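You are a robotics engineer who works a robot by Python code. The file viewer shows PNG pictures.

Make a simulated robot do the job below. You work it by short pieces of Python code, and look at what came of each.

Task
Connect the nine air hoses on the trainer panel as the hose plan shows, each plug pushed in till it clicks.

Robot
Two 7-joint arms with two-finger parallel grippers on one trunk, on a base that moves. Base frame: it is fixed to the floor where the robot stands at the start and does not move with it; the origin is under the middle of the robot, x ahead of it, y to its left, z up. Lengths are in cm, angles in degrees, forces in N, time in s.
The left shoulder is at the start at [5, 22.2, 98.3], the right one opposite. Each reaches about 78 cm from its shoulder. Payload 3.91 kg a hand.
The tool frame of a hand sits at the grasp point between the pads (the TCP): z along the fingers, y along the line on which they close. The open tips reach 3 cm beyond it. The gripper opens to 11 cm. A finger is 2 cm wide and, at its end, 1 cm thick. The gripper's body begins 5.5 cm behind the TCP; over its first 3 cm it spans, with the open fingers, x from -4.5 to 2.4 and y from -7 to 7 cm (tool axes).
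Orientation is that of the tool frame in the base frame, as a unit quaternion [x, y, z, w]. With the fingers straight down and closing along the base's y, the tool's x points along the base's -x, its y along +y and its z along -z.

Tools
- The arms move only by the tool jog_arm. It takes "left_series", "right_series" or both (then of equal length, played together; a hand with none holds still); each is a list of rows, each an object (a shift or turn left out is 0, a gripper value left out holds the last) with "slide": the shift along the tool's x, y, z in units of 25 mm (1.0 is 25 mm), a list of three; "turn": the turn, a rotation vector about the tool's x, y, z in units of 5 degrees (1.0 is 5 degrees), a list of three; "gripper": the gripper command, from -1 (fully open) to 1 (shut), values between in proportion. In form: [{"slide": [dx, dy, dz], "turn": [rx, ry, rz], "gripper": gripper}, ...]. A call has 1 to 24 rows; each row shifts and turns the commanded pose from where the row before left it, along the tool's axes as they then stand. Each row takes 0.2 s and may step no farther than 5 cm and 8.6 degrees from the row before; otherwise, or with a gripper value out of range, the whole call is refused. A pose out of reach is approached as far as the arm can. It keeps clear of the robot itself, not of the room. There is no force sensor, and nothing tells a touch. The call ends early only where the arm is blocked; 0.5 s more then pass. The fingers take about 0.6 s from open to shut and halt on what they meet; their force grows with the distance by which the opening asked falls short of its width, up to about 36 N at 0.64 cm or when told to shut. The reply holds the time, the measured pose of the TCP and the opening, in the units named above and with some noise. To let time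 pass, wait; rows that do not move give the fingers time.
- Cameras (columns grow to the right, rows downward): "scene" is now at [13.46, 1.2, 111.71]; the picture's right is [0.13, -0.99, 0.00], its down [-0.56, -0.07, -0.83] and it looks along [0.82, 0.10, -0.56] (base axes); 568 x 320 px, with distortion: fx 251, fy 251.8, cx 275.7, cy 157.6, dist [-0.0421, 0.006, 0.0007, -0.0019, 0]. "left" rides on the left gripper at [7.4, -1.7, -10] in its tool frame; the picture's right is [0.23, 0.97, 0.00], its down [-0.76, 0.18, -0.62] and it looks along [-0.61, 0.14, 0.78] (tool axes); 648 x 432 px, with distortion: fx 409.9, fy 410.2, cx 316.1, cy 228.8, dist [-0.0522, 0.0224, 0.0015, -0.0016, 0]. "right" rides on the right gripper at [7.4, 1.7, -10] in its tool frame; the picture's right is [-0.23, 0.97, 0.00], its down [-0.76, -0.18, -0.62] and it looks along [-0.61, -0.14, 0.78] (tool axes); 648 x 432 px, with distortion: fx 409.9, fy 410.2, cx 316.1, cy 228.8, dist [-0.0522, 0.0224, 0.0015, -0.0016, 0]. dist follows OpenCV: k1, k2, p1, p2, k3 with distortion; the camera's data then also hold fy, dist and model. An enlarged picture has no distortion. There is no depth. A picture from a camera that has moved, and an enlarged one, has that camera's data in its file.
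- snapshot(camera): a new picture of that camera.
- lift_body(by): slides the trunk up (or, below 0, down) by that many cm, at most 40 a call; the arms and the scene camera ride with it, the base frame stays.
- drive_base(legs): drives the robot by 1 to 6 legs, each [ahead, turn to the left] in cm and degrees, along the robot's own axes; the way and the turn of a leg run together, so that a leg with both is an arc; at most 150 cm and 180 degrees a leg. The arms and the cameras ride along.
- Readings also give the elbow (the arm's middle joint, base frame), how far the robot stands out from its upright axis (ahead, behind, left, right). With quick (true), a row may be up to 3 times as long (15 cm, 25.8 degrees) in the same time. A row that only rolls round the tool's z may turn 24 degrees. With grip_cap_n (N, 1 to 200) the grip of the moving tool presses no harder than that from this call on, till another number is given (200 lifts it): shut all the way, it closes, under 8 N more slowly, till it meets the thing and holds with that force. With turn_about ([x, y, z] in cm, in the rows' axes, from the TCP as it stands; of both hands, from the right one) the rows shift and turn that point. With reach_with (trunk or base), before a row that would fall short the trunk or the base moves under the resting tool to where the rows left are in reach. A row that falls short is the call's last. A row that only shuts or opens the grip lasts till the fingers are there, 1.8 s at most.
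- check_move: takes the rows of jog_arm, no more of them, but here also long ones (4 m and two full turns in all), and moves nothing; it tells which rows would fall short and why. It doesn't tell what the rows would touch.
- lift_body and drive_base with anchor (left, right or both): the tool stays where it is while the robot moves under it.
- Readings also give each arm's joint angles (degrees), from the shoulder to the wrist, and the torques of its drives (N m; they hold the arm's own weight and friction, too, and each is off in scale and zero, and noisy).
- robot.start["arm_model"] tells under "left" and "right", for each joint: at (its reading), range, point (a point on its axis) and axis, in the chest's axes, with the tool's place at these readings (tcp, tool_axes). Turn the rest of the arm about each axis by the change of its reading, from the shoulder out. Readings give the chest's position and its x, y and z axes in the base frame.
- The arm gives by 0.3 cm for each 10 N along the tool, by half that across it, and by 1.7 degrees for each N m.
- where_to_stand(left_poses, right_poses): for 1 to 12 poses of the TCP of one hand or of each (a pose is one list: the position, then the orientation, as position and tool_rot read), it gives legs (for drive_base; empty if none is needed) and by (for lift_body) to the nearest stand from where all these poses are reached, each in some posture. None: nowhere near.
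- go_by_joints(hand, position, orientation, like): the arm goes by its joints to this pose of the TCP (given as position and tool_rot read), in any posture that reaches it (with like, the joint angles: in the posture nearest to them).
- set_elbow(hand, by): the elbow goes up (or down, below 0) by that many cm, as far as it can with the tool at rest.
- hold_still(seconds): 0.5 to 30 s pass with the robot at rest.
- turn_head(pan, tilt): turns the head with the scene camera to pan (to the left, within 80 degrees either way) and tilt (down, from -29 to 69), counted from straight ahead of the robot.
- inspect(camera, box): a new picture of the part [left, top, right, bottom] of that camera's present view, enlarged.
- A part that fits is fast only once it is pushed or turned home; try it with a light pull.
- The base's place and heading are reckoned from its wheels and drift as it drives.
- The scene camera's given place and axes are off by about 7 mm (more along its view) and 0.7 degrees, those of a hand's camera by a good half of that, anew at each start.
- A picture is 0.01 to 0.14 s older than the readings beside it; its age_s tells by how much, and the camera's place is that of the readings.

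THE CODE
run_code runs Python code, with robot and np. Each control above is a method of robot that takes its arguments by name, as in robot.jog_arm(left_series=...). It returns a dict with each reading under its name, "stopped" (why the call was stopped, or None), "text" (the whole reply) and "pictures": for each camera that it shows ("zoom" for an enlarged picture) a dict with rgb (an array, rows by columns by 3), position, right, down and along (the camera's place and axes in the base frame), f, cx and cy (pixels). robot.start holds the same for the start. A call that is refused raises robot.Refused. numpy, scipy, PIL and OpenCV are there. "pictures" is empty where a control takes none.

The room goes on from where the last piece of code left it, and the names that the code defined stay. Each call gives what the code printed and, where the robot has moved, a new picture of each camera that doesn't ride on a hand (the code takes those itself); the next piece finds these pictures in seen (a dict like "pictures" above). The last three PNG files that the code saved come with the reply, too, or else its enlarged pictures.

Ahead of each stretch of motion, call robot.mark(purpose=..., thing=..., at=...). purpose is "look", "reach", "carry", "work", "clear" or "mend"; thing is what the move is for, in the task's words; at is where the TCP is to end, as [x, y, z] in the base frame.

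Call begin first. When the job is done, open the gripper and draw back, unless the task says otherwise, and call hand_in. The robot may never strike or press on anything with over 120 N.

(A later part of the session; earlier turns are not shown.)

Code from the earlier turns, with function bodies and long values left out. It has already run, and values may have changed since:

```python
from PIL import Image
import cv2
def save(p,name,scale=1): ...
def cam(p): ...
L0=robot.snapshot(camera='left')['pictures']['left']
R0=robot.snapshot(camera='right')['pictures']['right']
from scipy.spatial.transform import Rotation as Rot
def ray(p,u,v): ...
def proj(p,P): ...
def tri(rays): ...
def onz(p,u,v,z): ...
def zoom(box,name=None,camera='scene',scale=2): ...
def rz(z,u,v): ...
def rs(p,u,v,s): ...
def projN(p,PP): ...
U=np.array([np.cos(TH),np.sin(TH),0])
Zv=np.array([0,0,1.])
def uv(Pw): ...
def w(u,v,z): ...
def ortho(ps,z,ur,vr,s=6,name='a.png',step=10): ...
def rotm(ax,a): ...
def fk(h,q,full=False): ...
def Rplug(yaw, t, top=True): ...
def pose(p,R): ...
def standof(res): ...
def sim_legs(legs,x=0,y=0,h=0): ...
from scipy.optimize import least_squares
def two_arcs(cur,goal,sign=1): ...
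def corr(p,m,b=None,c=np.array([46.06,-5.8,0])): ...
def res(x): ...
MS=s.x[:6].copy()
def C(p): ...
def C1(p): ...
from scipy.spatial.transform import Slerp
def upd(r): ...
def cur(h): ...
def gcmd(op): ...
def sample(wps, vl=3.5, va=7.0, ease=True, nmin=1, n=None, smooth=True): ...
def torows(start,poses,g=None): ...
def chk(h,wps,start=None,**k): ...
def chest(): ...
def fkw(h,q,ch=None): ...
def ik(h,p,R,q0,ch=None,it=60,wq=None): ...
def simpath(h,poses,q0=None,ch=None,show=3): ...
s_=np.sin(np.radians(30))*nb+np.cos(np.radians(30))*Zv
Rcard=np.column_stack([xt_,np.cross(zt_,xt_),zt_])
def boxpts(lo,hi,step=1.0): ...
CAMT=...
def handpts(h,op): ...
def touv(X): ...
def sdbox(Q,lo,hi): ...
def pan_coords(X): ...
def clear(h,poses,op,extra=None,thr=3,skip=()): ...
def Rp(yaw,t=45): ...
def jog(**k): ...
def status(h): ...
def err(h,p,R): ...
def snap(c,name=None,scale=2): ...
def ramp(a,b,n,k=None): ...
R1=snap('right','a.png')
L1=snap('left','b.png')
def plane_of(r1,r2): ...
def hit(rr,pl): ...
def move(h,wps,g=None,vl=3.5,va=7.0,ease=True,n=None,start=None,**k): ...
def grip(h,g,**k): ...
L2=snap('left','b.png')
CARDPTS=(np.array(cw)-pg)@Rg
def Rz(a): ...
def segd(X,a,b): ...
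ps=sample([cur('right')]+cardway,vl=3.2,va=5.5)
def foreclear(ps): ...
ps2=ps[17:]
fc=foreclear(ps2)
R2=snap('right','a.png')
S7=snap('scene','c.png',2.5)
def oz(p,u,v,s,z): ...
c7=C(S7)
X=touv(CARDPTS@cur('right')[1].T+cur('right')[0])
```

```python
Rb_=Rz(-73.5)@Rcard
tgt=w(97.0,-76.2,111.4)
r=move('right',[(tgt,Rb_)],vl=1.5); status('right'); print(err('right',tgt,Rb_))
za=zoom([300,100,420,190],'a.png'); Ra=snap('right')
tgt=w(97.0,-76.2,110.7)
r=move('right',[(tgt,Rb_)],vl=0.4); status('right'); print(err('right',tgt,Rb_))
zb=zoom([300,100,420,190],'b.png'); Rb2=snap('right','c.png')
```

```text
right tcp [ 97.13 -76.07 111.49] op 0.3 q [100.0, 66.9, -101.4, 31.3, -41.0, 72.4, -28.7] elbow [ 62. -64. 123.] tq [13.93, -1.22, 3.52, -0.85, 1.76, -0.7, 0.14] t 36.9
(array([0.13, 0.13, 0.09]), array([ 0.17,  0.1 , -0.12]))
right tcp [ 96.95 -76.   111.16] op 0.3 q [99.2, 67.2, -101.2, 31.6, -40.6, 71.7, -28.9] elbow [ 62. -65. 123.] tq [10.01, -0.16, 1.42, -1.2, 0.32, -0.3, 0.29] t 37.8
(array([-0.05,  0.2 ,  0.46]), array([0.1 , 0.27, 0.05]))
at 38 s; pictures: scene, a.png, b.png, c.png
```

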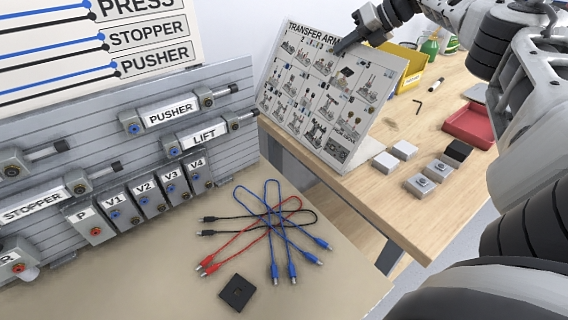

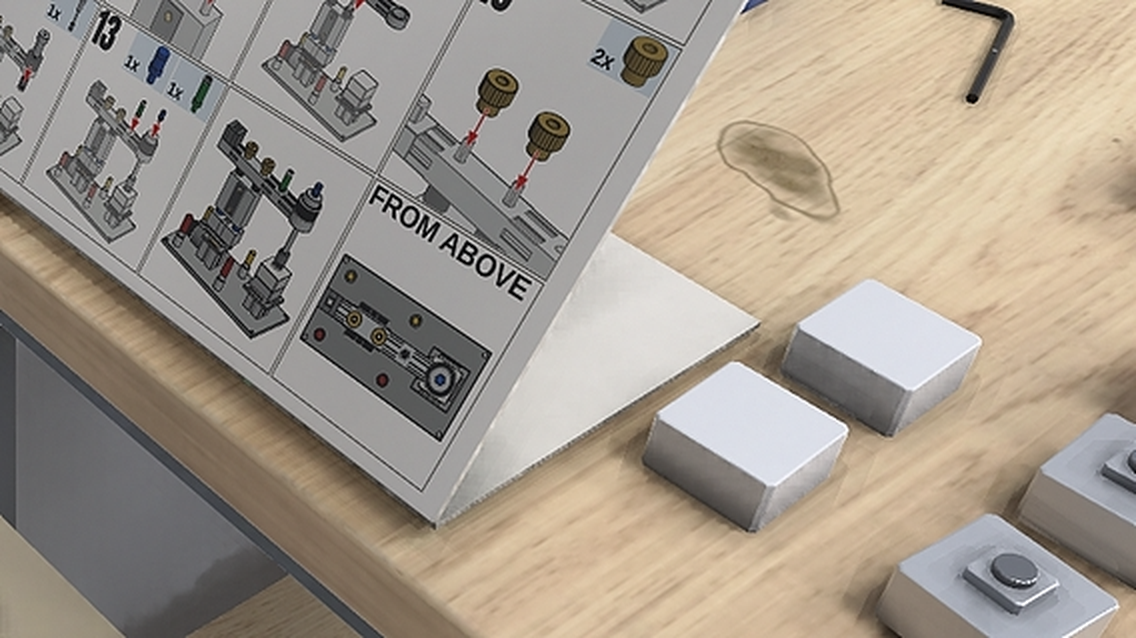

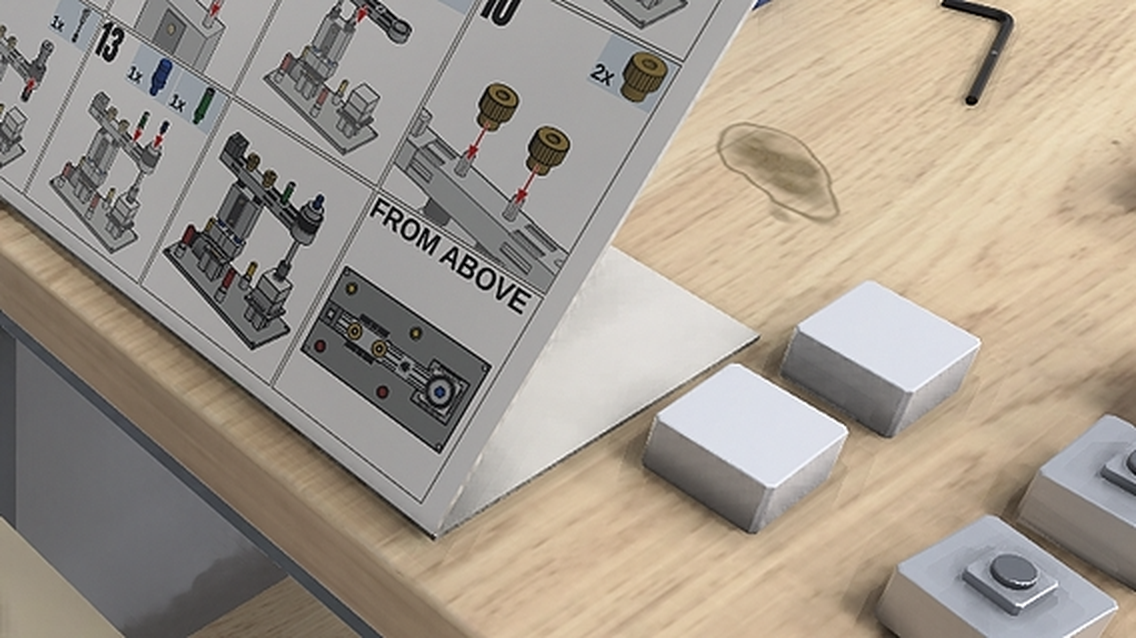

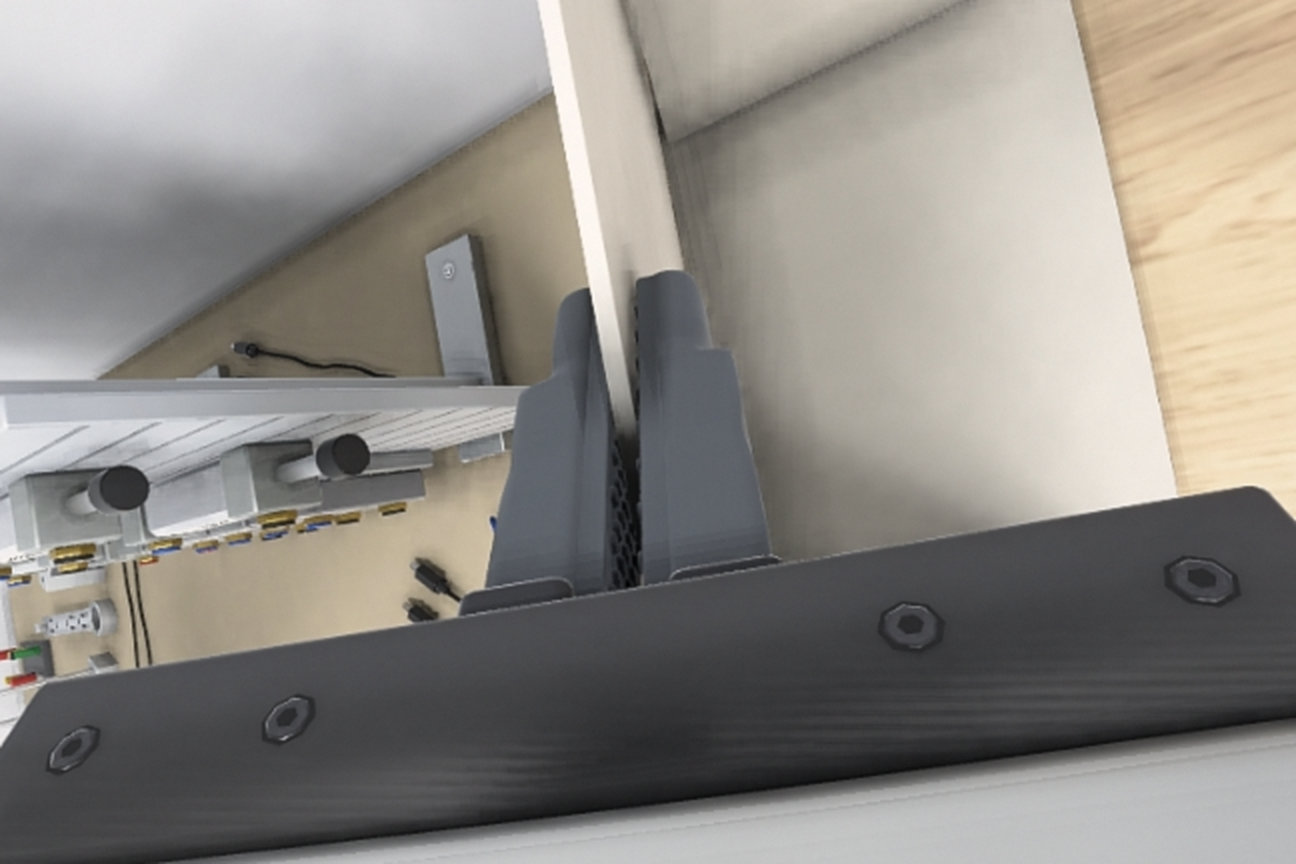

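```python
CARD_SET=(w(97.0,-76.05,111.25),Rb_)
Zp=zoom([185,170,345,290],'a.png'); Zq=zoom([235,185,325,250],'b.png')
ortho([C(Zp)],80.1,(62,102),(-56,-16),25,'c.png',step=5);
```

```text
at 38 s; pictures: a.png, b.png, c.png
```

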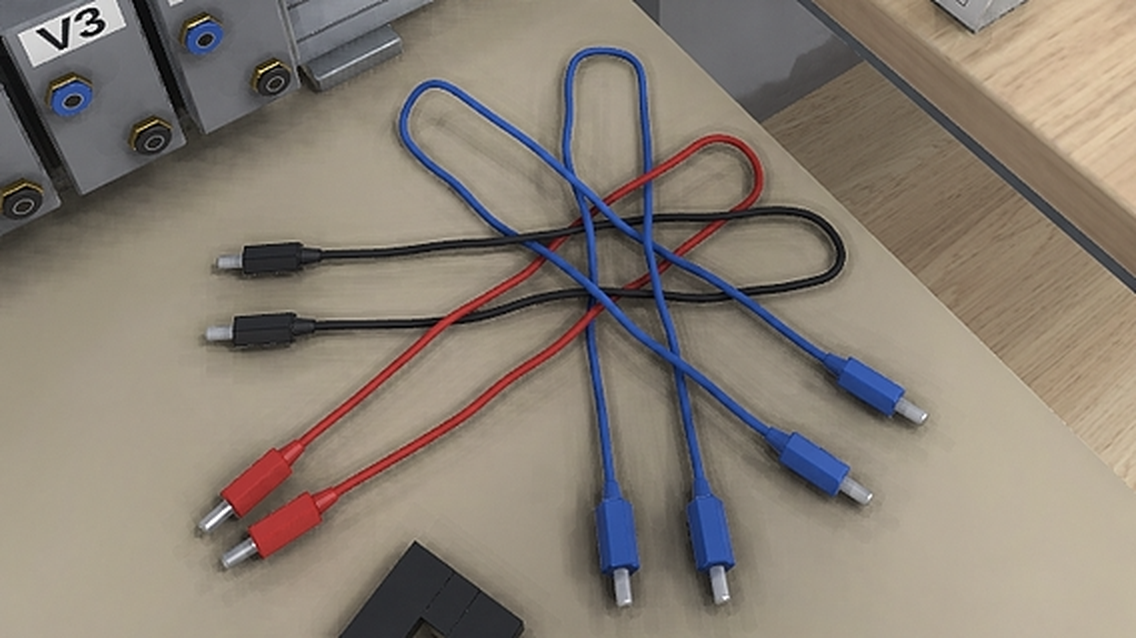

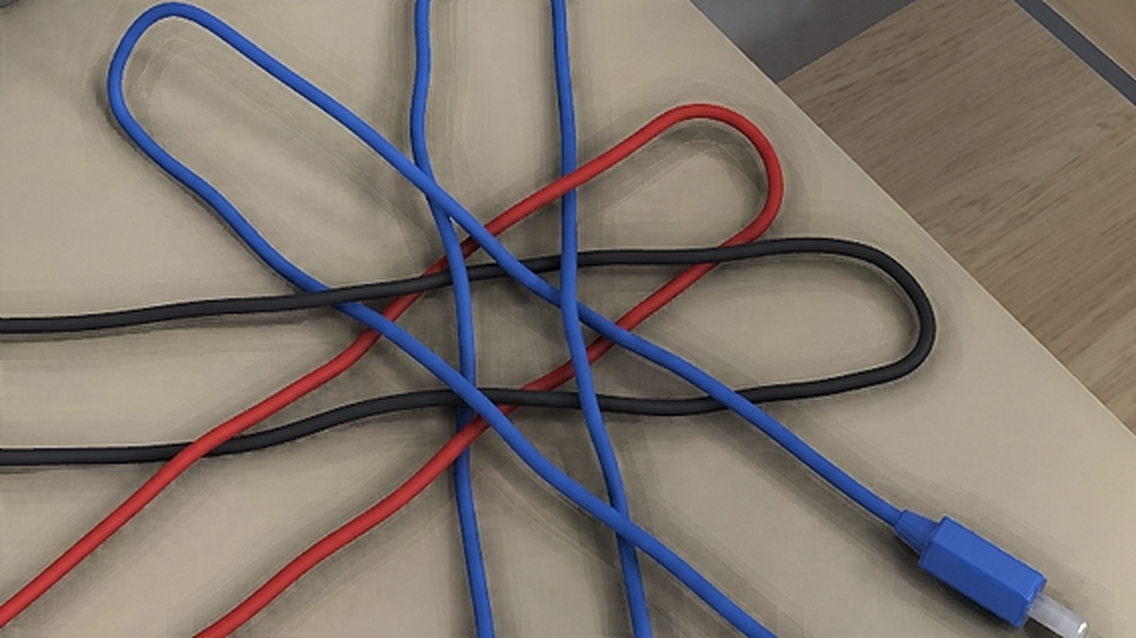

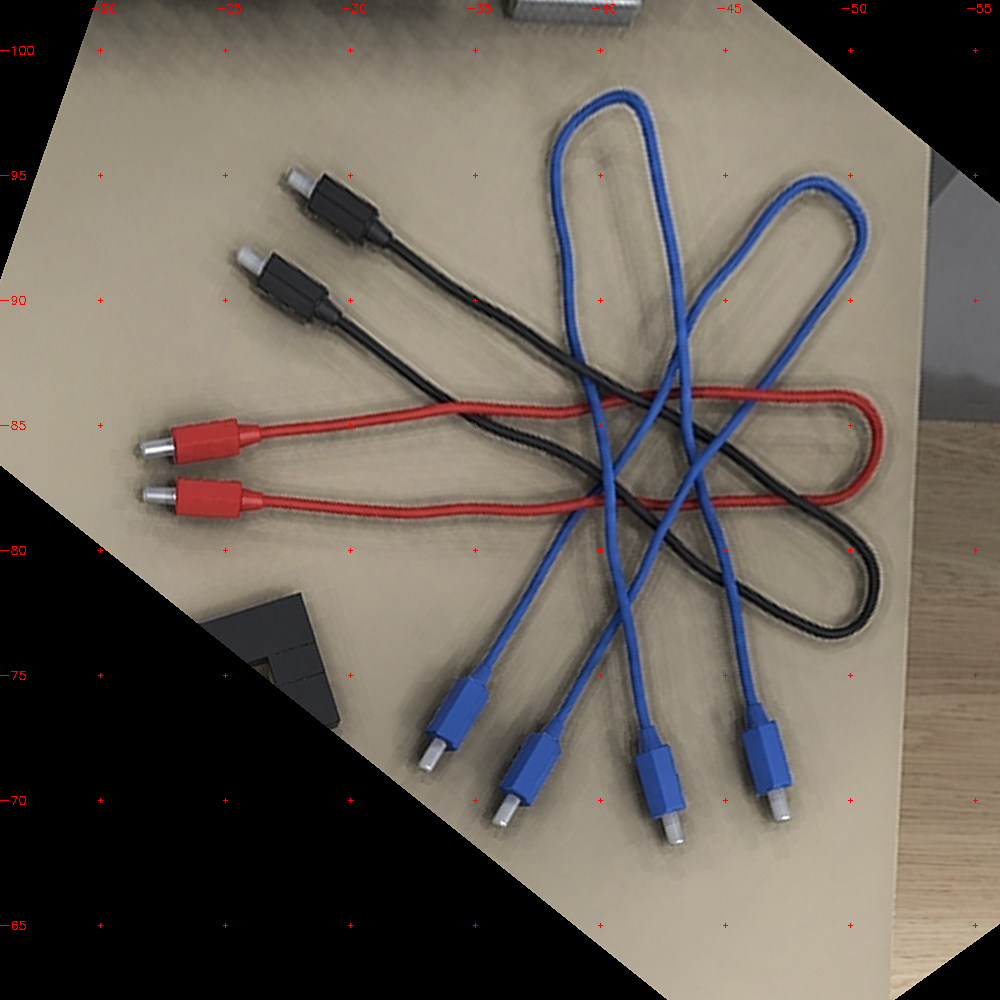

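```python
from scipy.spatial import cKDTree
CARDW=CARDPTS@CARD_SET[1].T+CARD_SET[0]
TILT=50; ZT=79.4
PLUGC=np.array([-0.45,0,2.65])   # plug centre in the tool frame
def grasp_pose(u,v,yaw,z=None,t=TILT):
    R=Rp(yaw,t); return w(u,v,(ZT+0.73) if z is None else z)-R@PLUGC,R
def armclear(h,poses,cloud,q0=None,ch=None,op=3):
    o=simpath(h,poses,q0,ch,show=0); T=cKDTree(cloud); hp=np.vstack(list(handpts(h,op).values()))
    a=[(round(segd(cloud,x[2][3],x[2][5]),1),round(segd(cloud,x[2][1],x[2][3]),1),round(T.query(hp@R.T+p)[0].min(),1)) for x,(p,R) in zip(o,poses)]
    return np.array(a)
pgr,Rgr=grasp_pose(93.6,-29.7,52)
p0,R0_=cur('right')
way=[(p0-7*R0_[:,2]+0.3*Zv,R0_),(w(86,-62,116),Slerp([0,1],Rot.from_matrix([R0_,Rgr]))(0.3).as_matrix()),(w(86,-38,98),Rgr),(pgr+6*Zv-1.5*U,Rgr)]
ps=sample([cur('right')]+way,vl=3.8,va=7); print(len(ps))
simpath('right',ps); print(clear('right',ps+[(pgr,Rgr)],3)); print(armclear('right',ps,CARDW).T)
print(chk('right',way+[(pgr,Rgr)])['text'])
```

```text
20
2 [ 112.   78. -102.   42.  -49.   78.  -26.] err 0.00 elbow [ 57. -66. 124.] wrist [ 79. -85. 129.]
5 [ 117.   97. -100.   86.  -60.   70.  -13.] err 0.02 elbow [ 48. -68. 120.] wrist [ 75. -75. 128.]
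8 [ 116.  101. -102.  107.  -63.   61.  -12.] err 0.00 elbow [ 46. -67. 119.] wrist [ 74. -66. 127.]
11 [ 111.   98. -112.  120.  -69.   44.  -19.] err 0.00 elbow [ 47. -68. 120.] wrist [ 75. -58. 120.]
14 [ 101.   82. -123.  122.  -80.   22.  -23.] err 0.00 elbow [ 55. -67. 121.] wrist [ 77. -51. 111.]
17 [  84.   62. -119.  111. -117.   10.   12.] err 0.00 elbow [ 64. -63. 119.] wrist [ 80. -44. 104.]
19 [  76.   56. -114.  104. -123.    9.   17.] err 0.00 elbow [ 67. -61. 116.] wrist [ 82. -43. 100.]
{('finger', 'table'): (0.1, 20), ('body', 'table'): (2.9, 20)}
[[13.4 16.2 17.  17.2 16.9 16.9 17.6 18.2 18.5 18.8 19.3 20.  20.6 20.9 21.  21.  20.7 19.8 19.2 19. ]
 [23.8 25.1 26.9 29.3 31.6 33.3 34.3 34.6 34.8 34.9 34.6 33.7 32.2 30.  27.5 24.9 22.5 20.6 19.7 19.4]
 [ 1.5  2.   1.7  0.7  2.9  2.2  5.   7.1  8.7 10.2 11.4 12.6 13.7 14.7 15.7 16.6 17.1 17.5 17.5 17.7]]
every row is in reach
at 38 s; pictures: scene
```

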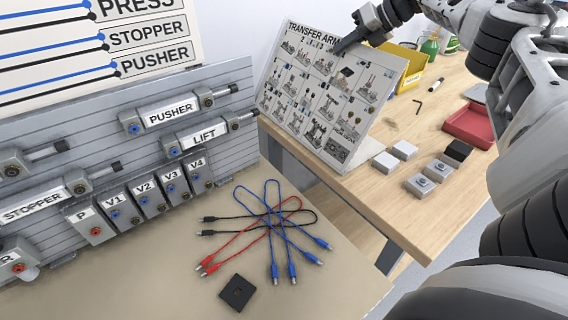

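```python
sB=Rz(-73.5)@s_
way=[(p0-4*R0_[:,2]+3*sB,R0_),(w(90,-74,120),R0_),(w(86,-60,115),Slerp([0,1],Rot.from_matrix([R0_,Rgr]))(0.35).as_matrix()),(w(86,-39,98),Rgr),(pgr+6*Zv-1.5*U,Rgr)]
ps=sample([cur('right')]+way,vl=3.8,va=7); print(len(ps)); a=armclear('right',ps,CARDW,op=3.5); print(a[:,2])
if a[2:,2].min()>1.5:
    robot.mark(purpose='clear', thing='card', at=[float(x) for x in way[1][0]])
    grip('right',gcmd(3.5))
    robot.mark(purpose='reach', thing='black hose plug', at=[float(x) for x in pgr])
    r=move('right',way,vl=3.8); status('right'); print(err('right',*way[-1]))
    upd(robot.turn_head(pan=-10, tilt=42))
    R3=snap('right','a.png'); S8=snap('scene','c.png',2.5)
```

```text
20
[ 1.4  2.6  3.3  4.3  5.6  4.4  4.7  6.2  7.5  8.7 10.  11.2 12.4 13.6 14.8 15.8 16.6 17.1 17.4 17.7]
right tcp [ 91.18 -30.91  88.12] op 3.47 q [75.6, 56.2, -111.4, 104.1, -117.6, 10.0, 11.3] elbow [ 66. -62. 115.] tq [13.59, 1.82, 4.25, 1.02, 0.22, -1.23, -0.05] t 43.3
(array([ 0.15,  0.16, -0.06]), array([0.08, 0.34, 0.18]))
at 45 s; pictures: scene, a.png, c.png
```

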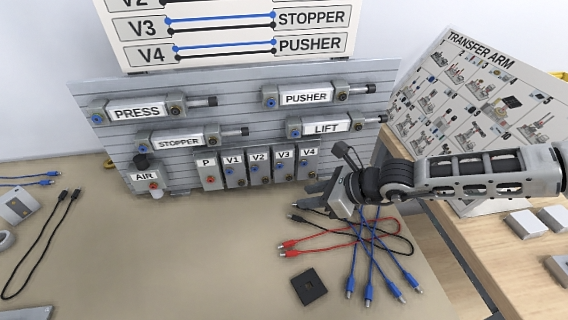

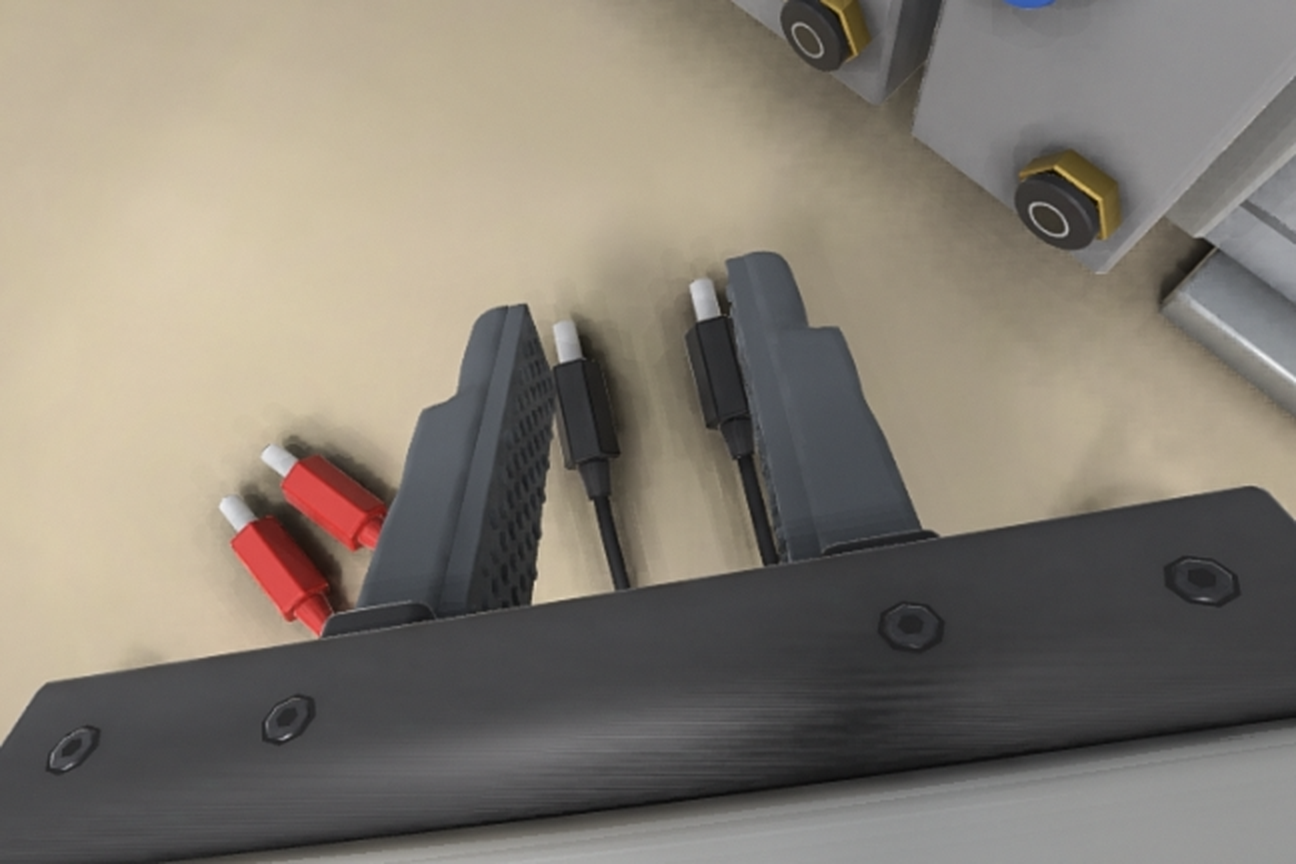

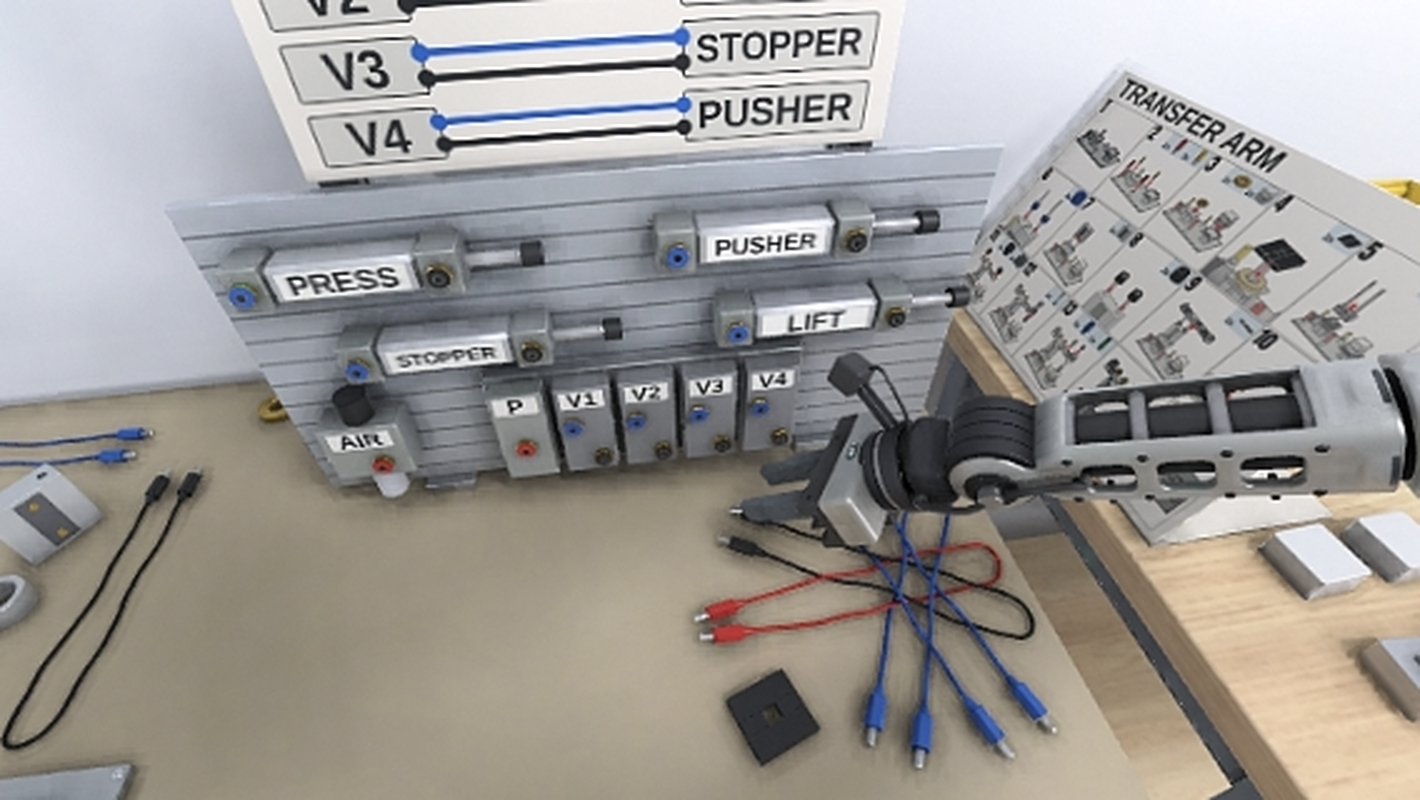

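```python
def zoomat(camera,px,wd,name=None,scale=2):
    W,H=(568,320) if camera=='scene' else (648,432); hh=wd*H/W
    l=min(max(px[0]-wd/2,0),W-wd); t=min(max(px[1]-hh/2,0),H-hh)
    z=dict(zoom([float(l),float(t),float(l+wd),float(t+hh)],name,camera,scale))
    if camera!='scene': z['tcp']=cur(camera); z['hand']=camera
    return z
Za=zoomat('right',(530,100),108,'a.png',1.5); Zb=zoomat('right',(325,190),200,'b.png',1.5)
print(cam(Za))
Zc=zoomat('scene',(262,170),130,'c.png')
# camera pose in the tool frame as reported
for p in (R3,R2,R1,Za):
    T,Rt=p['tcp']; print(Rt.T@(p['position']-T),(Rt.T@np.column_stack([p['right'],p['down'],p['along']])).T.ravel())
```

```text
{'position': array([ 95.98, -13.82, 100.28]), 'right': array([ 0.82, -0.55, -0.18]), 'down': array([-0.58, -0.79, -0.19]), 'along': array([-0.04,  0.26, -0.97]), 'f': 2332.7, 'cx': -922.1, 'cy': 968.5, 'age_s': 0.126, 'tcp': (array([ 95.71, -10.45,  88.12]), array([[ 0.28,  0.9 ,  0.33],
       [ 0.57, -0.43,  0.7 ],
       [ 0.77, -0.  , -0.64]])), 'hand': 'right'}
[  7.5    1.66 -10.02] [-0.23  0.97  0.   -0.76 -0.18 -0.62 -0.61 -0.14  0.78]
[ 7.49  1.59 -9.94] [-0.23  0.97  0.   -0.76 -0.18 -0.62 -0.61 -0.14  0.78]
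[ 7.37  1.76 -9.94] [-0.23  0.97 -0.   -0.76 -0.18 -0.62 -0.61 -0.14  0.78]
[  7.5    1.66 -10.02] [-0.23  0.97  0.   -0.76 -0.18 -0.62 -0.61 -0.14  0.78]
at 45 s; pictures: a.png, b.png, c.png
```

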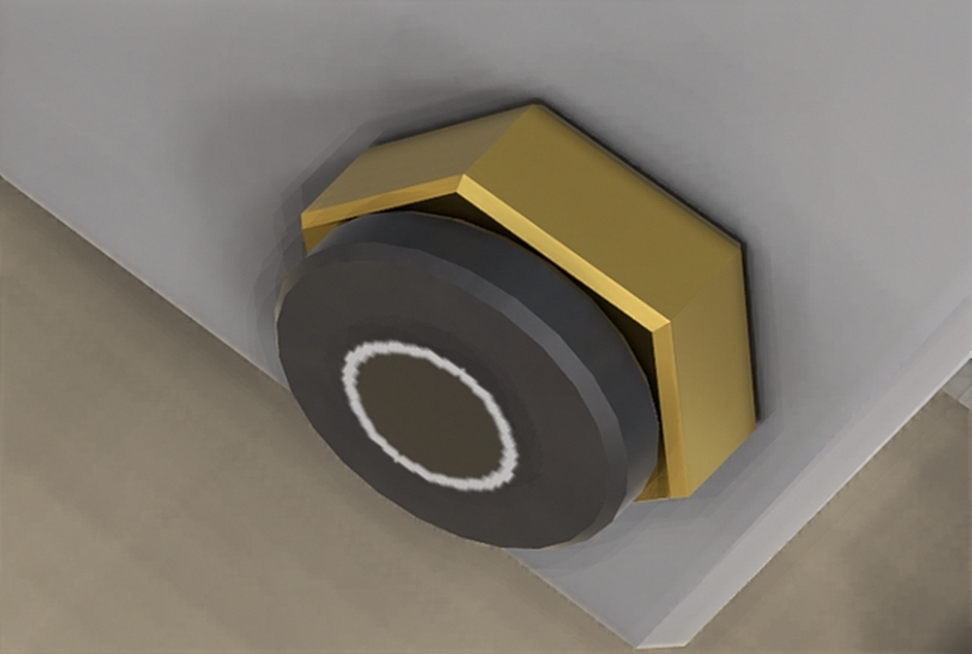

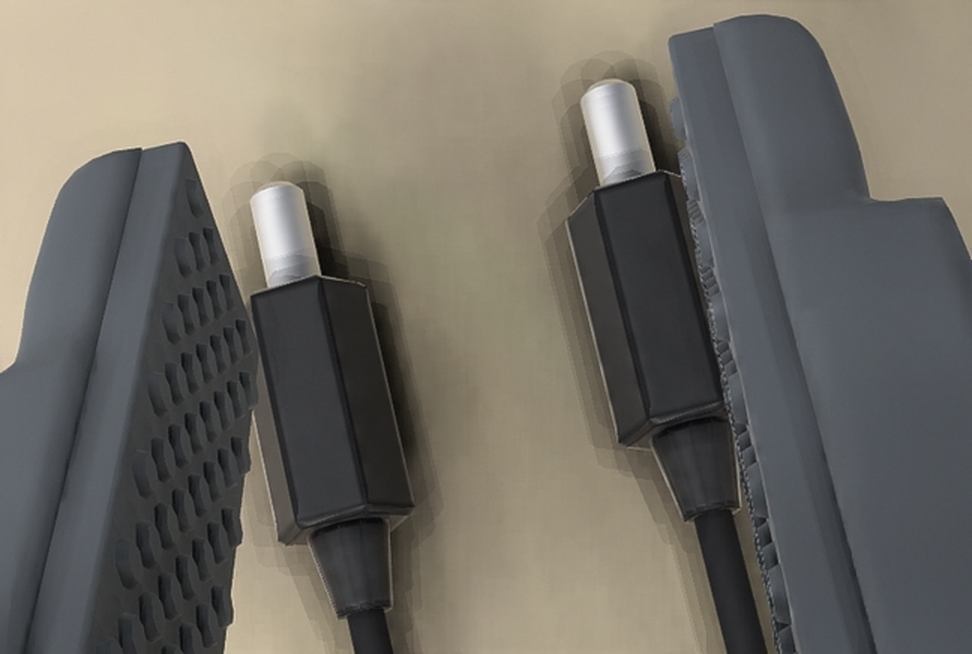

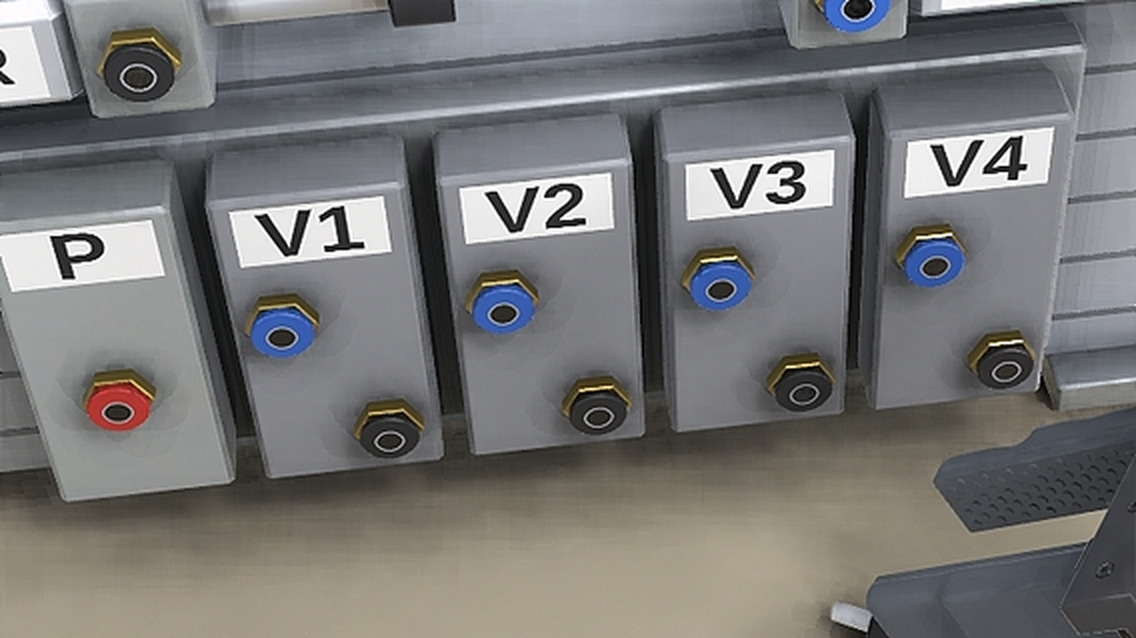

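```python
from scipy.ndimage import map_coordinates, gaussian_filter
PA=np.radians(10.3); N_=np.array([np.cos(PA),np.sin(PA),0]); T_=np.array([-np.sin(PA),np.cos(PA),0])
def white(p):
    if '_w' not in p: p['_w']=p['rgb'].astype(float).min(2)
    return p['_w']
def ringfit(p,X,search=0.7,r0=0.37,dbg=None):
    W=white(p); st=0.0125; g=np.arange(-(search+0.75),search+0.75+1e-6,st)
    A,B=np.meshgrid(g,g); PP=X-A[...,None]*T_-B[...,None]*Zv
    a,b=projN(p,PP); im=map_coordinates(W,[b,a],order=1,mode='constant',cval=0)
    k=np.arange(-0.6,0.6+1e-6,st); KA,KB=np.meshgrid(k,k); rr=np.hypot(KA,KB)
    best=None
    for r in (r0*0.93,r0,r0*1.07):
        K=np.exp(-((rr-r)/0.035)**2)-0.5*np.exp(-((rr-r+0.1)/0.035)**2)*r/(r-0.1)-0.5*np.exp(-((rr-r-0.1)/0.035)**2)*r/(r+0.1)
        sc=cv2.filter2D(im,-1,K/np.abs(K).sum()); sc[np.hypot(A,B)>search]=-1e9
        i=np.unravel_index(sc.argmax(),sc.shape)
        if best is None or sc[i]>best[0]: best=(sc[i],A[i],B[i],r)
    _,ca,cb,r=best
    for it in range(3):
        th=np.linspace(0,2*np.pi,90,endpoint=False); rs_=np.linspace(r-0.11,r+0.11,45)
        xa=ca+np.outer(np.cos(th),rs_); xb=cb+np.outer(np.sin(th),rs_)
        a,b=projN(p,X-xa[...,None]*T_-xb[...,None]*Zv); pr=map_coordinates(W,[b,a],order=1,mode='nearest')
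        base=np.maximum(pr[:,:6].mean(1),pr[:,-6:].mean(1))[:,None]; pk=pr.max(1,keepdims=True)
        wt=np.clip(pr-(base+0.35*(pk-base)),0,None); con=(pk-base)[:,0]
        ok=(con>0.35*np.percentile(con,75))&(wt.sum(1)>0)
        rad=(wt@rs_)[ok]/wt.sum(1)[ok]; px=ca+rad*np.cos(th[ok]); py=cb+rad*np.sin(th[ok])
        s=least_squares(lambda q:np.hypot(px-q[0],py-q[1])-q[2],[ca,cb,r],loss='cauchy',f_scale=0.008); ca,cb,r=s.x
    Xc=X-ca*T_-cb*Zv
    if dbg is not None:
        v=np.clip(im,0,255).astype(np.uint8); v=cv2.cvtColor(v,cv2.COLOR_GRAY2RGB)
        cv2.circle(v,(int((ca-g[0])/st),int((cb-g[0])/st)),int(r/st*1.4),(255,0,0),1); dbg.append(v)
    return dict(X=Xc,r=r,px=proj(p,Xc),dist=np.linalg.norm(Xc-p['position']),rms=float(np.median(np.abs(s.fun))),n=int(ok.sum()),score=float(best[0]))
c8=C(S8)
px8=dict(press_b=(241,297),press_k=(439,279),pusher_b=(677,258),pusher_k=(855,243),stop_b=(356,372),stop_k=(533,354),lift_b=(738,335),lift_k=(897,318),air=(382,465),p=(527,450),
 v1b=(572,430),v1k=(604,457),v2b=(636,423),v2k=(663,451),v3b=(699,415),v3k=(722,444),v4b=(760,409),v4k=(780,438))
PORT={}; dbg=[]; F8={}
for n,(u,v) in px8.items():
    X=hit(rs(c8,u,v,2.5),(N_,N_@w(99.5,-20,0)))
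    z=zoomat('scene',(u/2.5,v/2.5),94); f=ringfit(C(z),X,dbg=dbg); F8[n]=(z,f); PORT[n]=f['X']
    print(n,uv(f['X']),'T %.2f'%(f['X']@T_),'r %.3f rms %.3f n %d'%(f['r'],f['rms'],f['n']))
Image.fromarray(np.vstack([np.hstack(dbg[i*6:i*6+6]) for i in range(3)])).save('a.png')
zz=zoomat('right',(410,20),108); 
H3={'v4k':(Za,ringfit(Za,PORT['v4k'],search=1.2)),'v3k':(zz,ringfit(zz,PORT['v3k'],search=1.2))}
for n,(z,f) in H3.items(): print(n,uv(f['X']),f['r'],f['rms'],f['n'])
```

```text
press_b [100.6    8.56 106.99] T 12.41 r 0.380 rms 0.004 n 90
press_k [100.05  -5.68 106.93] T -1.84 r 0.383 rms 0.003 n 90
pusher_b [ 99.36 -23.69 106.84] T -19.86 r 0.387 rms 0.004 n 90
pusher_k [ 98.8  -38.15 106.78] T -34.33 r 0.388 rms 0.004 n 90
stop_b [100.39   3.13  99.01] T 6.98 r 0.382 rms 0.004 n 90
stop_k [ 99.84 -11.14  98.91] T -7.30 r 0.385 rms 0.004 n 90
lift_b [ 99.17 -28.71  98.81] T -24.88 r 0.389 rms 0.004 n 90
lift_k [ 98.61 -43.22  98.72] T -39.40 r 0.389 rms 0.004 n 90
air [100.46   4.9   87.56] T 8.75 r 0.387 rms 0.004 n 90
p [99.94 -8.46 87.45] T -4.62 r 0.388 rms 0.004 n 90
v1b [ 99.76 -13.25  89.6 ] T -9.41 r 0.389 rms 0.004 n 90
v1k [ 99.67 -15.63  84.99] T -11.80 r 0.386 rms 0.004 n 90
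v2b [ 99.53 -19.23  89.54] T -15.40 r 0.388 rms 0.004 n 90
v2k [ 99.44 -21.64  84.93] T -17.81 r 0.388 rms 0.004 n 90
v3b [ 99.3  -25.23  89.5 ] T -21.40 r 0.391 rms 0.004 n 90
v3k [ 99.21 -27.65  84.87] T -23.82 r 0.388 rms 0.004 n 90
v4b [ 99.07 -31.24  89.47] T -27.41 r 0.390 rms 0.004 n 90
v4k [ 98.97 -33.67  84.81] T -29.85 r 0.389 rms 0.003 n 90
v4k [ 98.98 -33.59  84.98] 0.25507827829374496 0.01381318311860659 76
v3k [ 99.19 -28.11  83.83] 0.40797643267165123 0.02610005834584328 60
at 45 s; pictures: a.png
```

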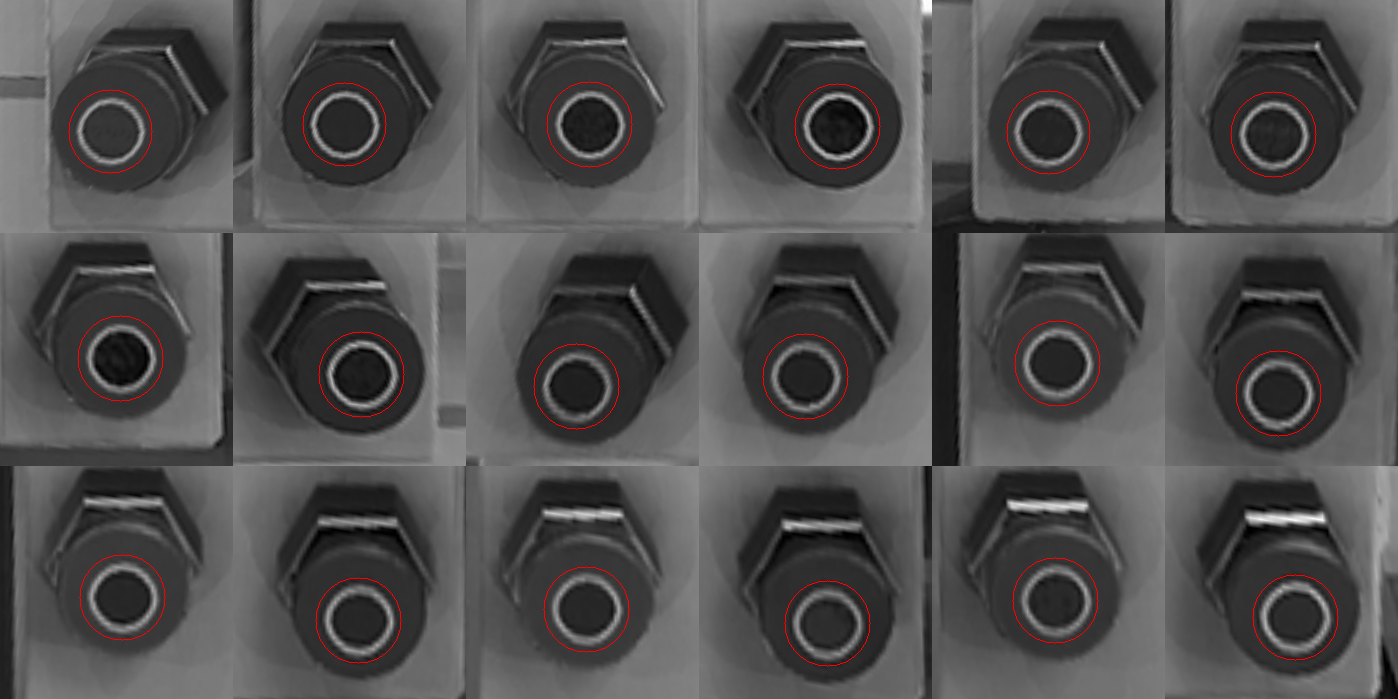

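```python
dbg=[]
for n,z,pp in (('v4k',Za,(430/1.5,416/1.5)),('v3k',zz,None)):
    print(proj(z,PORT[n]))
    f=ringfit(z,PORT[n],search=2.2,dbg=dbg); print(uv(f['X']),f['r'],f['rms'],f['n'])
Image.fromarray(np.hstack(dbg)).save('a.png')
```

```text
[293.94 429.64]
[ 99.   -33.08  86.15] 0.3646776969603754 0.00396481226983833 90
[306.09 273.85]
[ 99.22 -27.39  86.2 ] 0.3647733101117495 0.003730710864348452 90
at 45 s; pictures: a.png
```

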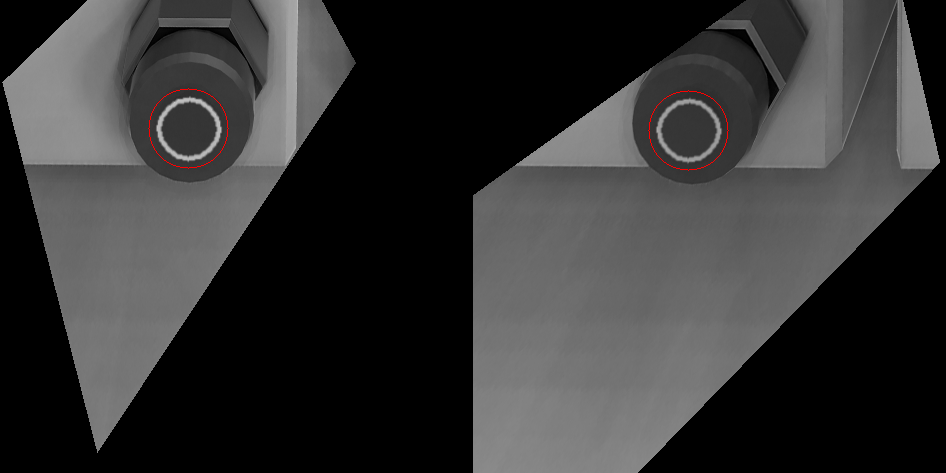

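```python
def toolcam(p):
    T,Rt=p['tcp']; return Rt.T@(p['position']-T), Rt.T@np.column_stack([p['right'],p['down'],p['along']])
def orth(M): a,_,b=np.linalg.svd(M); return a@b
RC={'right':orth(np.mean([toolcam(p)[1] for p in (R1,R2,R3,Ra,Rb2)],0)),'left':orth(np.mean([toolcam(p)[1] for p in (L1,L2)],0))}
print(RC['right'].T.round(4).tolist(),RC['left'].T.round(4).tolist())
def intool(p,h,m):
    q=dict(p); Rc=RC[h]@Rot.from_rotvec(np.radians(m[:3])).as_matrix()
    q.update(position=CAMT[h][0]+m[3:6],right=Rc[:,0],down=Rc[:,1],along=Rc[:,2]); return q
FO={'right':[(Zb,186,143,1.5,3.47,1,-1),(Zb,259,405,1.5,3.47,-1,-1),(Zb,668,39,1.5,3.47,1,1),
 (R0,334,346,2,11,1,-1),(R0,377,428,2,11,-1,-1),(R0,943,213,2,11,1,1),(R0,945,305,2,11,-1,1),(R1,498,309,2,4.5,1,-1),(R1,531,395,2,4.5,-1,-1),(R1,757,252,2,4.5,1,1)],
 'left':[(L0,330,223,2,11.02,1,-1),(L0,330,315,2,11.02,-1,-1),(L0,954,353,2,11.02,1,1),(L0,906,432,2,11.02,-1,1),(L1,509,259,2,5,1,-1),(L1,797,320,2,5,1,1),(L1,765,405,2,5,-1,1)]}
MH={}
for h in FO:
    def f(x):
        o=list(x[:3]/0.3)+[x[7]/0.1]
        for p,u,v,s,op,sx,sy in FO[h]:
            e=proj(intool(p,h,x[:6]),[sx*x[6],sy*(op/2+x[7]),3])-np.array([(u+.5)/s-.5,(v+.5)/s-.5]); o+=list(e*410/p['f']/1.0)
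        return np.array(o)
    s=least_squares(f,[0,0,0,0,0,0,1,0],loss='soft_l1'); print(h,s.x,s.fun[4:]); MH[h]=s.x[:6]
```

```text
[[-0.2277, 0.9737, 0.0004], [-0.762, -0.178, -0.6226], [-0.6062, -0.142, 0.7825]] [[0.2279, 0.9737, 0.0001], [-0.761, 0.1782, -0.6238], [-0.6074, 0.1421, 0.7816]]
right [ 0.06  0.06  0.38 -0.07 -0.09 -0.3   0.97  0.09] [ -0.6   -0.11  -0.23 -10.83  -0.05  -0.79   0.25   0.28   0.16  -0.37   0.73  -0.14   0.15   3.31   0.3    0.24   0.09   0.21  -0.99   0.57]
left [-0.01 -0.08  0.   -0.14 -0.21  0.03  0.93  0.09] [ 0.02 -0.71 -0.4   1.45 -1.85  0.48  0.96 -0.02  0.5  -0.1   0.36  0.15 -0.27 -0.93]
at 45 s; pictures: none, as the robot has not moved
```

```python
FO['right']=[a for i,a in enumerate(FO['right']) if i not in(1,6)]
for h in FO:
    def f(x):
        o=list(x[:3]/0.3)+[x[7]/0.1,(x[6]-0.97)/0.03]
        for p,u,v,s,op,sx,sy in FO[h]:
            e=proj(intool(p,h,x[:6]),[sx*x[6],sy*(op/2+x[7]),3])-np.array([(u+.5)/s-.5,(v+.5)/s-.5]); o+=list(e*410/p['f']/0.7)
        return np.array(o)
    s=least_squares(f,[0,0,0,0,0,0,1,0],loss='soft_l1'); print(h,s.x,s.fun[5:],np.sqrt(np.diag(np.linalg.inv(s.jac.T@s.jac)))); MH[h]=s.x[:6]
def H(p,pose=None):
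    # calibrated hand camera in the base frame
    h=p['hand']; q=dict(p); m=MH[h]
    Rw=orth(np.column_stack([p['right'],p['down'],p['along']])); Rt=Rw@RC[h].T
    T=(p['position']-Rt@CAMT[h][0]+p['tcp'][0])/2
    if pose is not None: T,Rt=pose
    Rc=Rt@RC[h]@Rot.from_rotvec(np.radians(m[:3])).as_matrix()
    q.update(position=T+Rt@(CAMT[h][0]+m[3:6]),right=Rc[:,0],down=Rc[:,1],along=Rc[:,2],tool=(T,Rt)); return q
# panel model
PN=list(px8)
def pmodel(x):
    ang,n0,t0,z0=x[:4]; L,tp,tu,ts,tl,z1,z2_,dz,dt,tP,zP,tA,zA,nc,nA=x[4:19]
    loc=dict(press_b=(nc,tp,z2_),press_k=(nc,tp-L,z2_),pusher_b=(nc,tu,z2_),pusher_k=(nc,tu-L,z2_),stop_b=(nc,ts,z1),stop_k=(nc,ts-L,z1),lift_b=(nc,tl,z1),lift_k=(nc,tl-L,z1),air=(nA,tA,zA),p=(0,tP,zP))
    for i in range(4): loc['v%dk'%(i+1)]=(0,18-6*i,0); loc['v%db'%(i+1)]=(0,18-6*i+dt,dz)
    a=np.radians(ang); n=np.array([np.cos(a),np.sin(a),0]); t=np.array([-np.sin(a),np.cos(a),0])
    return loc,{k:(n0+v[0])*n+(t0+v[1])*t+(z0+v[2])*Zv for k,v in loc.items()}
HO=[('v4k',H(Za),ringfit(Za,w(99,-33.08,86.15))['px']),('v3k',H(zz),ringfit(zz,w(99.22,-27.39,86.2))['px'])]
def f(x):
    loc,W_=pmodel(x); m=x[19:25]; o=list((m[:3]-MS[:3])/0.25)+list((m[3:]-MS[3:])/0.5)+[x[17]/0.2,x[18]/0.5]
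    for n in PN:
        z,ff=F8[n]; c=corr(z,m); o+=list((proj(c,W_[n])-ff['px'])/0.5)
        o.append((ff['r']*np.linalg.norm(W_[n]-c['position'])/ff['dist']-x[25])/0.002)
    for n,c,px in HO: o+=list((proj(c,W_[n])-px)/c['f']*17/0.02)
    return np.array(o)
x0=np.array([10.3,PORT['v4k']@N_,PORT['v4k']@T_,85,14.4,42.3,10,36.8,5,14,22,4.6,2.4,25.2,2.5,38.6,2.5,0,0,*MS,0.385])
s=least_squares(f,x0); XP=s.x; print(s.x[:19],s.x[19:25],'%.4f'%s.x[25],np.sqrt(np.mean(s.fun**2))); print(np.sqrt(np.diag(np.linalg.inv(s.jac.T@s.jac))))
LOC,PORT=pmodel(XP); MS2=XP[19:25]; RING=XP[25]
for n in PN: print(n,np.array(LOC[n]),uv(PORT[n]))
```

```text
right [ 0.06  0.1   0.29 -0.06 -0.09 -0.31  0.97  0.1 ] [-0.94 -0.29  0.01 -1.02  0.28  0.01  0.16 -0.63  1.02  0.24  0.35  0.17  0.03  0.42 -1.34  0.96] [0.3  0.3  0.18 0.09 0.08 0.1  0.01 0.02]
left [-0.04 -0.12  0.04 -0.09 -0.21 -0.02  0.94  0.11] [ 0.15 -0.85 -0.37  2.82 -2.89  0.37  0.9   0.19  0.28 -0.21  0.66  0.09 -0.41 -0.91] [0.3  0.3  0.17 0.09 0.09 0.12 0.02 0.04]
[  9.76 100.67 -28.48  85.54  14.49  42.56   9.87  37.02   4.86  13.72  21.76   4.58   2.4   25.21   2.39  38.64   2.49   0.2   -0.11] [-0.34 -0.29  1.22 -0.25 -0.44  0.7 ] 0.3883 0.46007379549886696
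[0.17 0.08 0.31 0.07 0.04 0.07 0.02 0.06 0.03 0.08 0.07 0.03 0.02 0.03 0.03 0.13 0.22 0.1  0.21 0.19 0.13 0.12 0.14 0.21 0.1  0.  ]
press_b [ 0.2  42.56 21.76] [101.43   9.23 107.3 ]
press_k [ 0.2  28.07 21.76] [100.74  -5.24 107.3 ]
pusher_b [ 0.2   9.87 21.76] [ 99.87 -23.42 107.3 ]
pusher_k [ 0.2  -4.61 21.76] [ 99.18 -37.89 107.3 ]
stop_b [ 0.2  37.02 13.72] [101.17   3.7   99.26]
stop_k [ 0.2  22.54 13.72] [100.48 -10.77  99.26]
lift_b [ 0.2   4.86 13.72] [ 99.63 -28.43  99.26]
lift_k [ 0.2  -9.63 13.72] [ 98.94 -42.9   99.26]
air [-0.11 38.64  2.49] [100.93   5.33  88.03]
p [ 0.   25.21  2.39] [100.4   -8.09  87.93]
v1b [ 0.   20.4   4.58] [100.17 -12.9   90.13]
v1k [ 0 18  0] [100.06 -15.29  85.54]
v2b [ 0.   14.4   4.58] [ 99.88 -18.89  90.13]
v2k [ 0 12  0] [ 99.77 -21.28  85.54]
v3b [0.   8.4  4.58] [ 99.6  -24.88  90.13]
v3k [0 6 0] [ 99.48 -27.28  85.54]
v4b [0.   2.4  4.58] [ 99.31 -30.88  90.13]
v4k [0 0 0] [ 99.19 -33.27  85.54]
at 45 s; pictures: none, as the robot has not moved
```

```python
def C(p): return corr(p,MS2)
PA=np.radians(XP[0]); N_=np.array([np.cos(PA),np.sin(PA),0]); T_=np.array([-np.sin(PA),np.cos(PA),0])
Zd=zoomat('scene',(296,235),94,'a.png'); Ze=zoomat('right',(160,270),162,'b.png',1.5)
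```

```text
at 45 s; pictures: a.png, b.png
```

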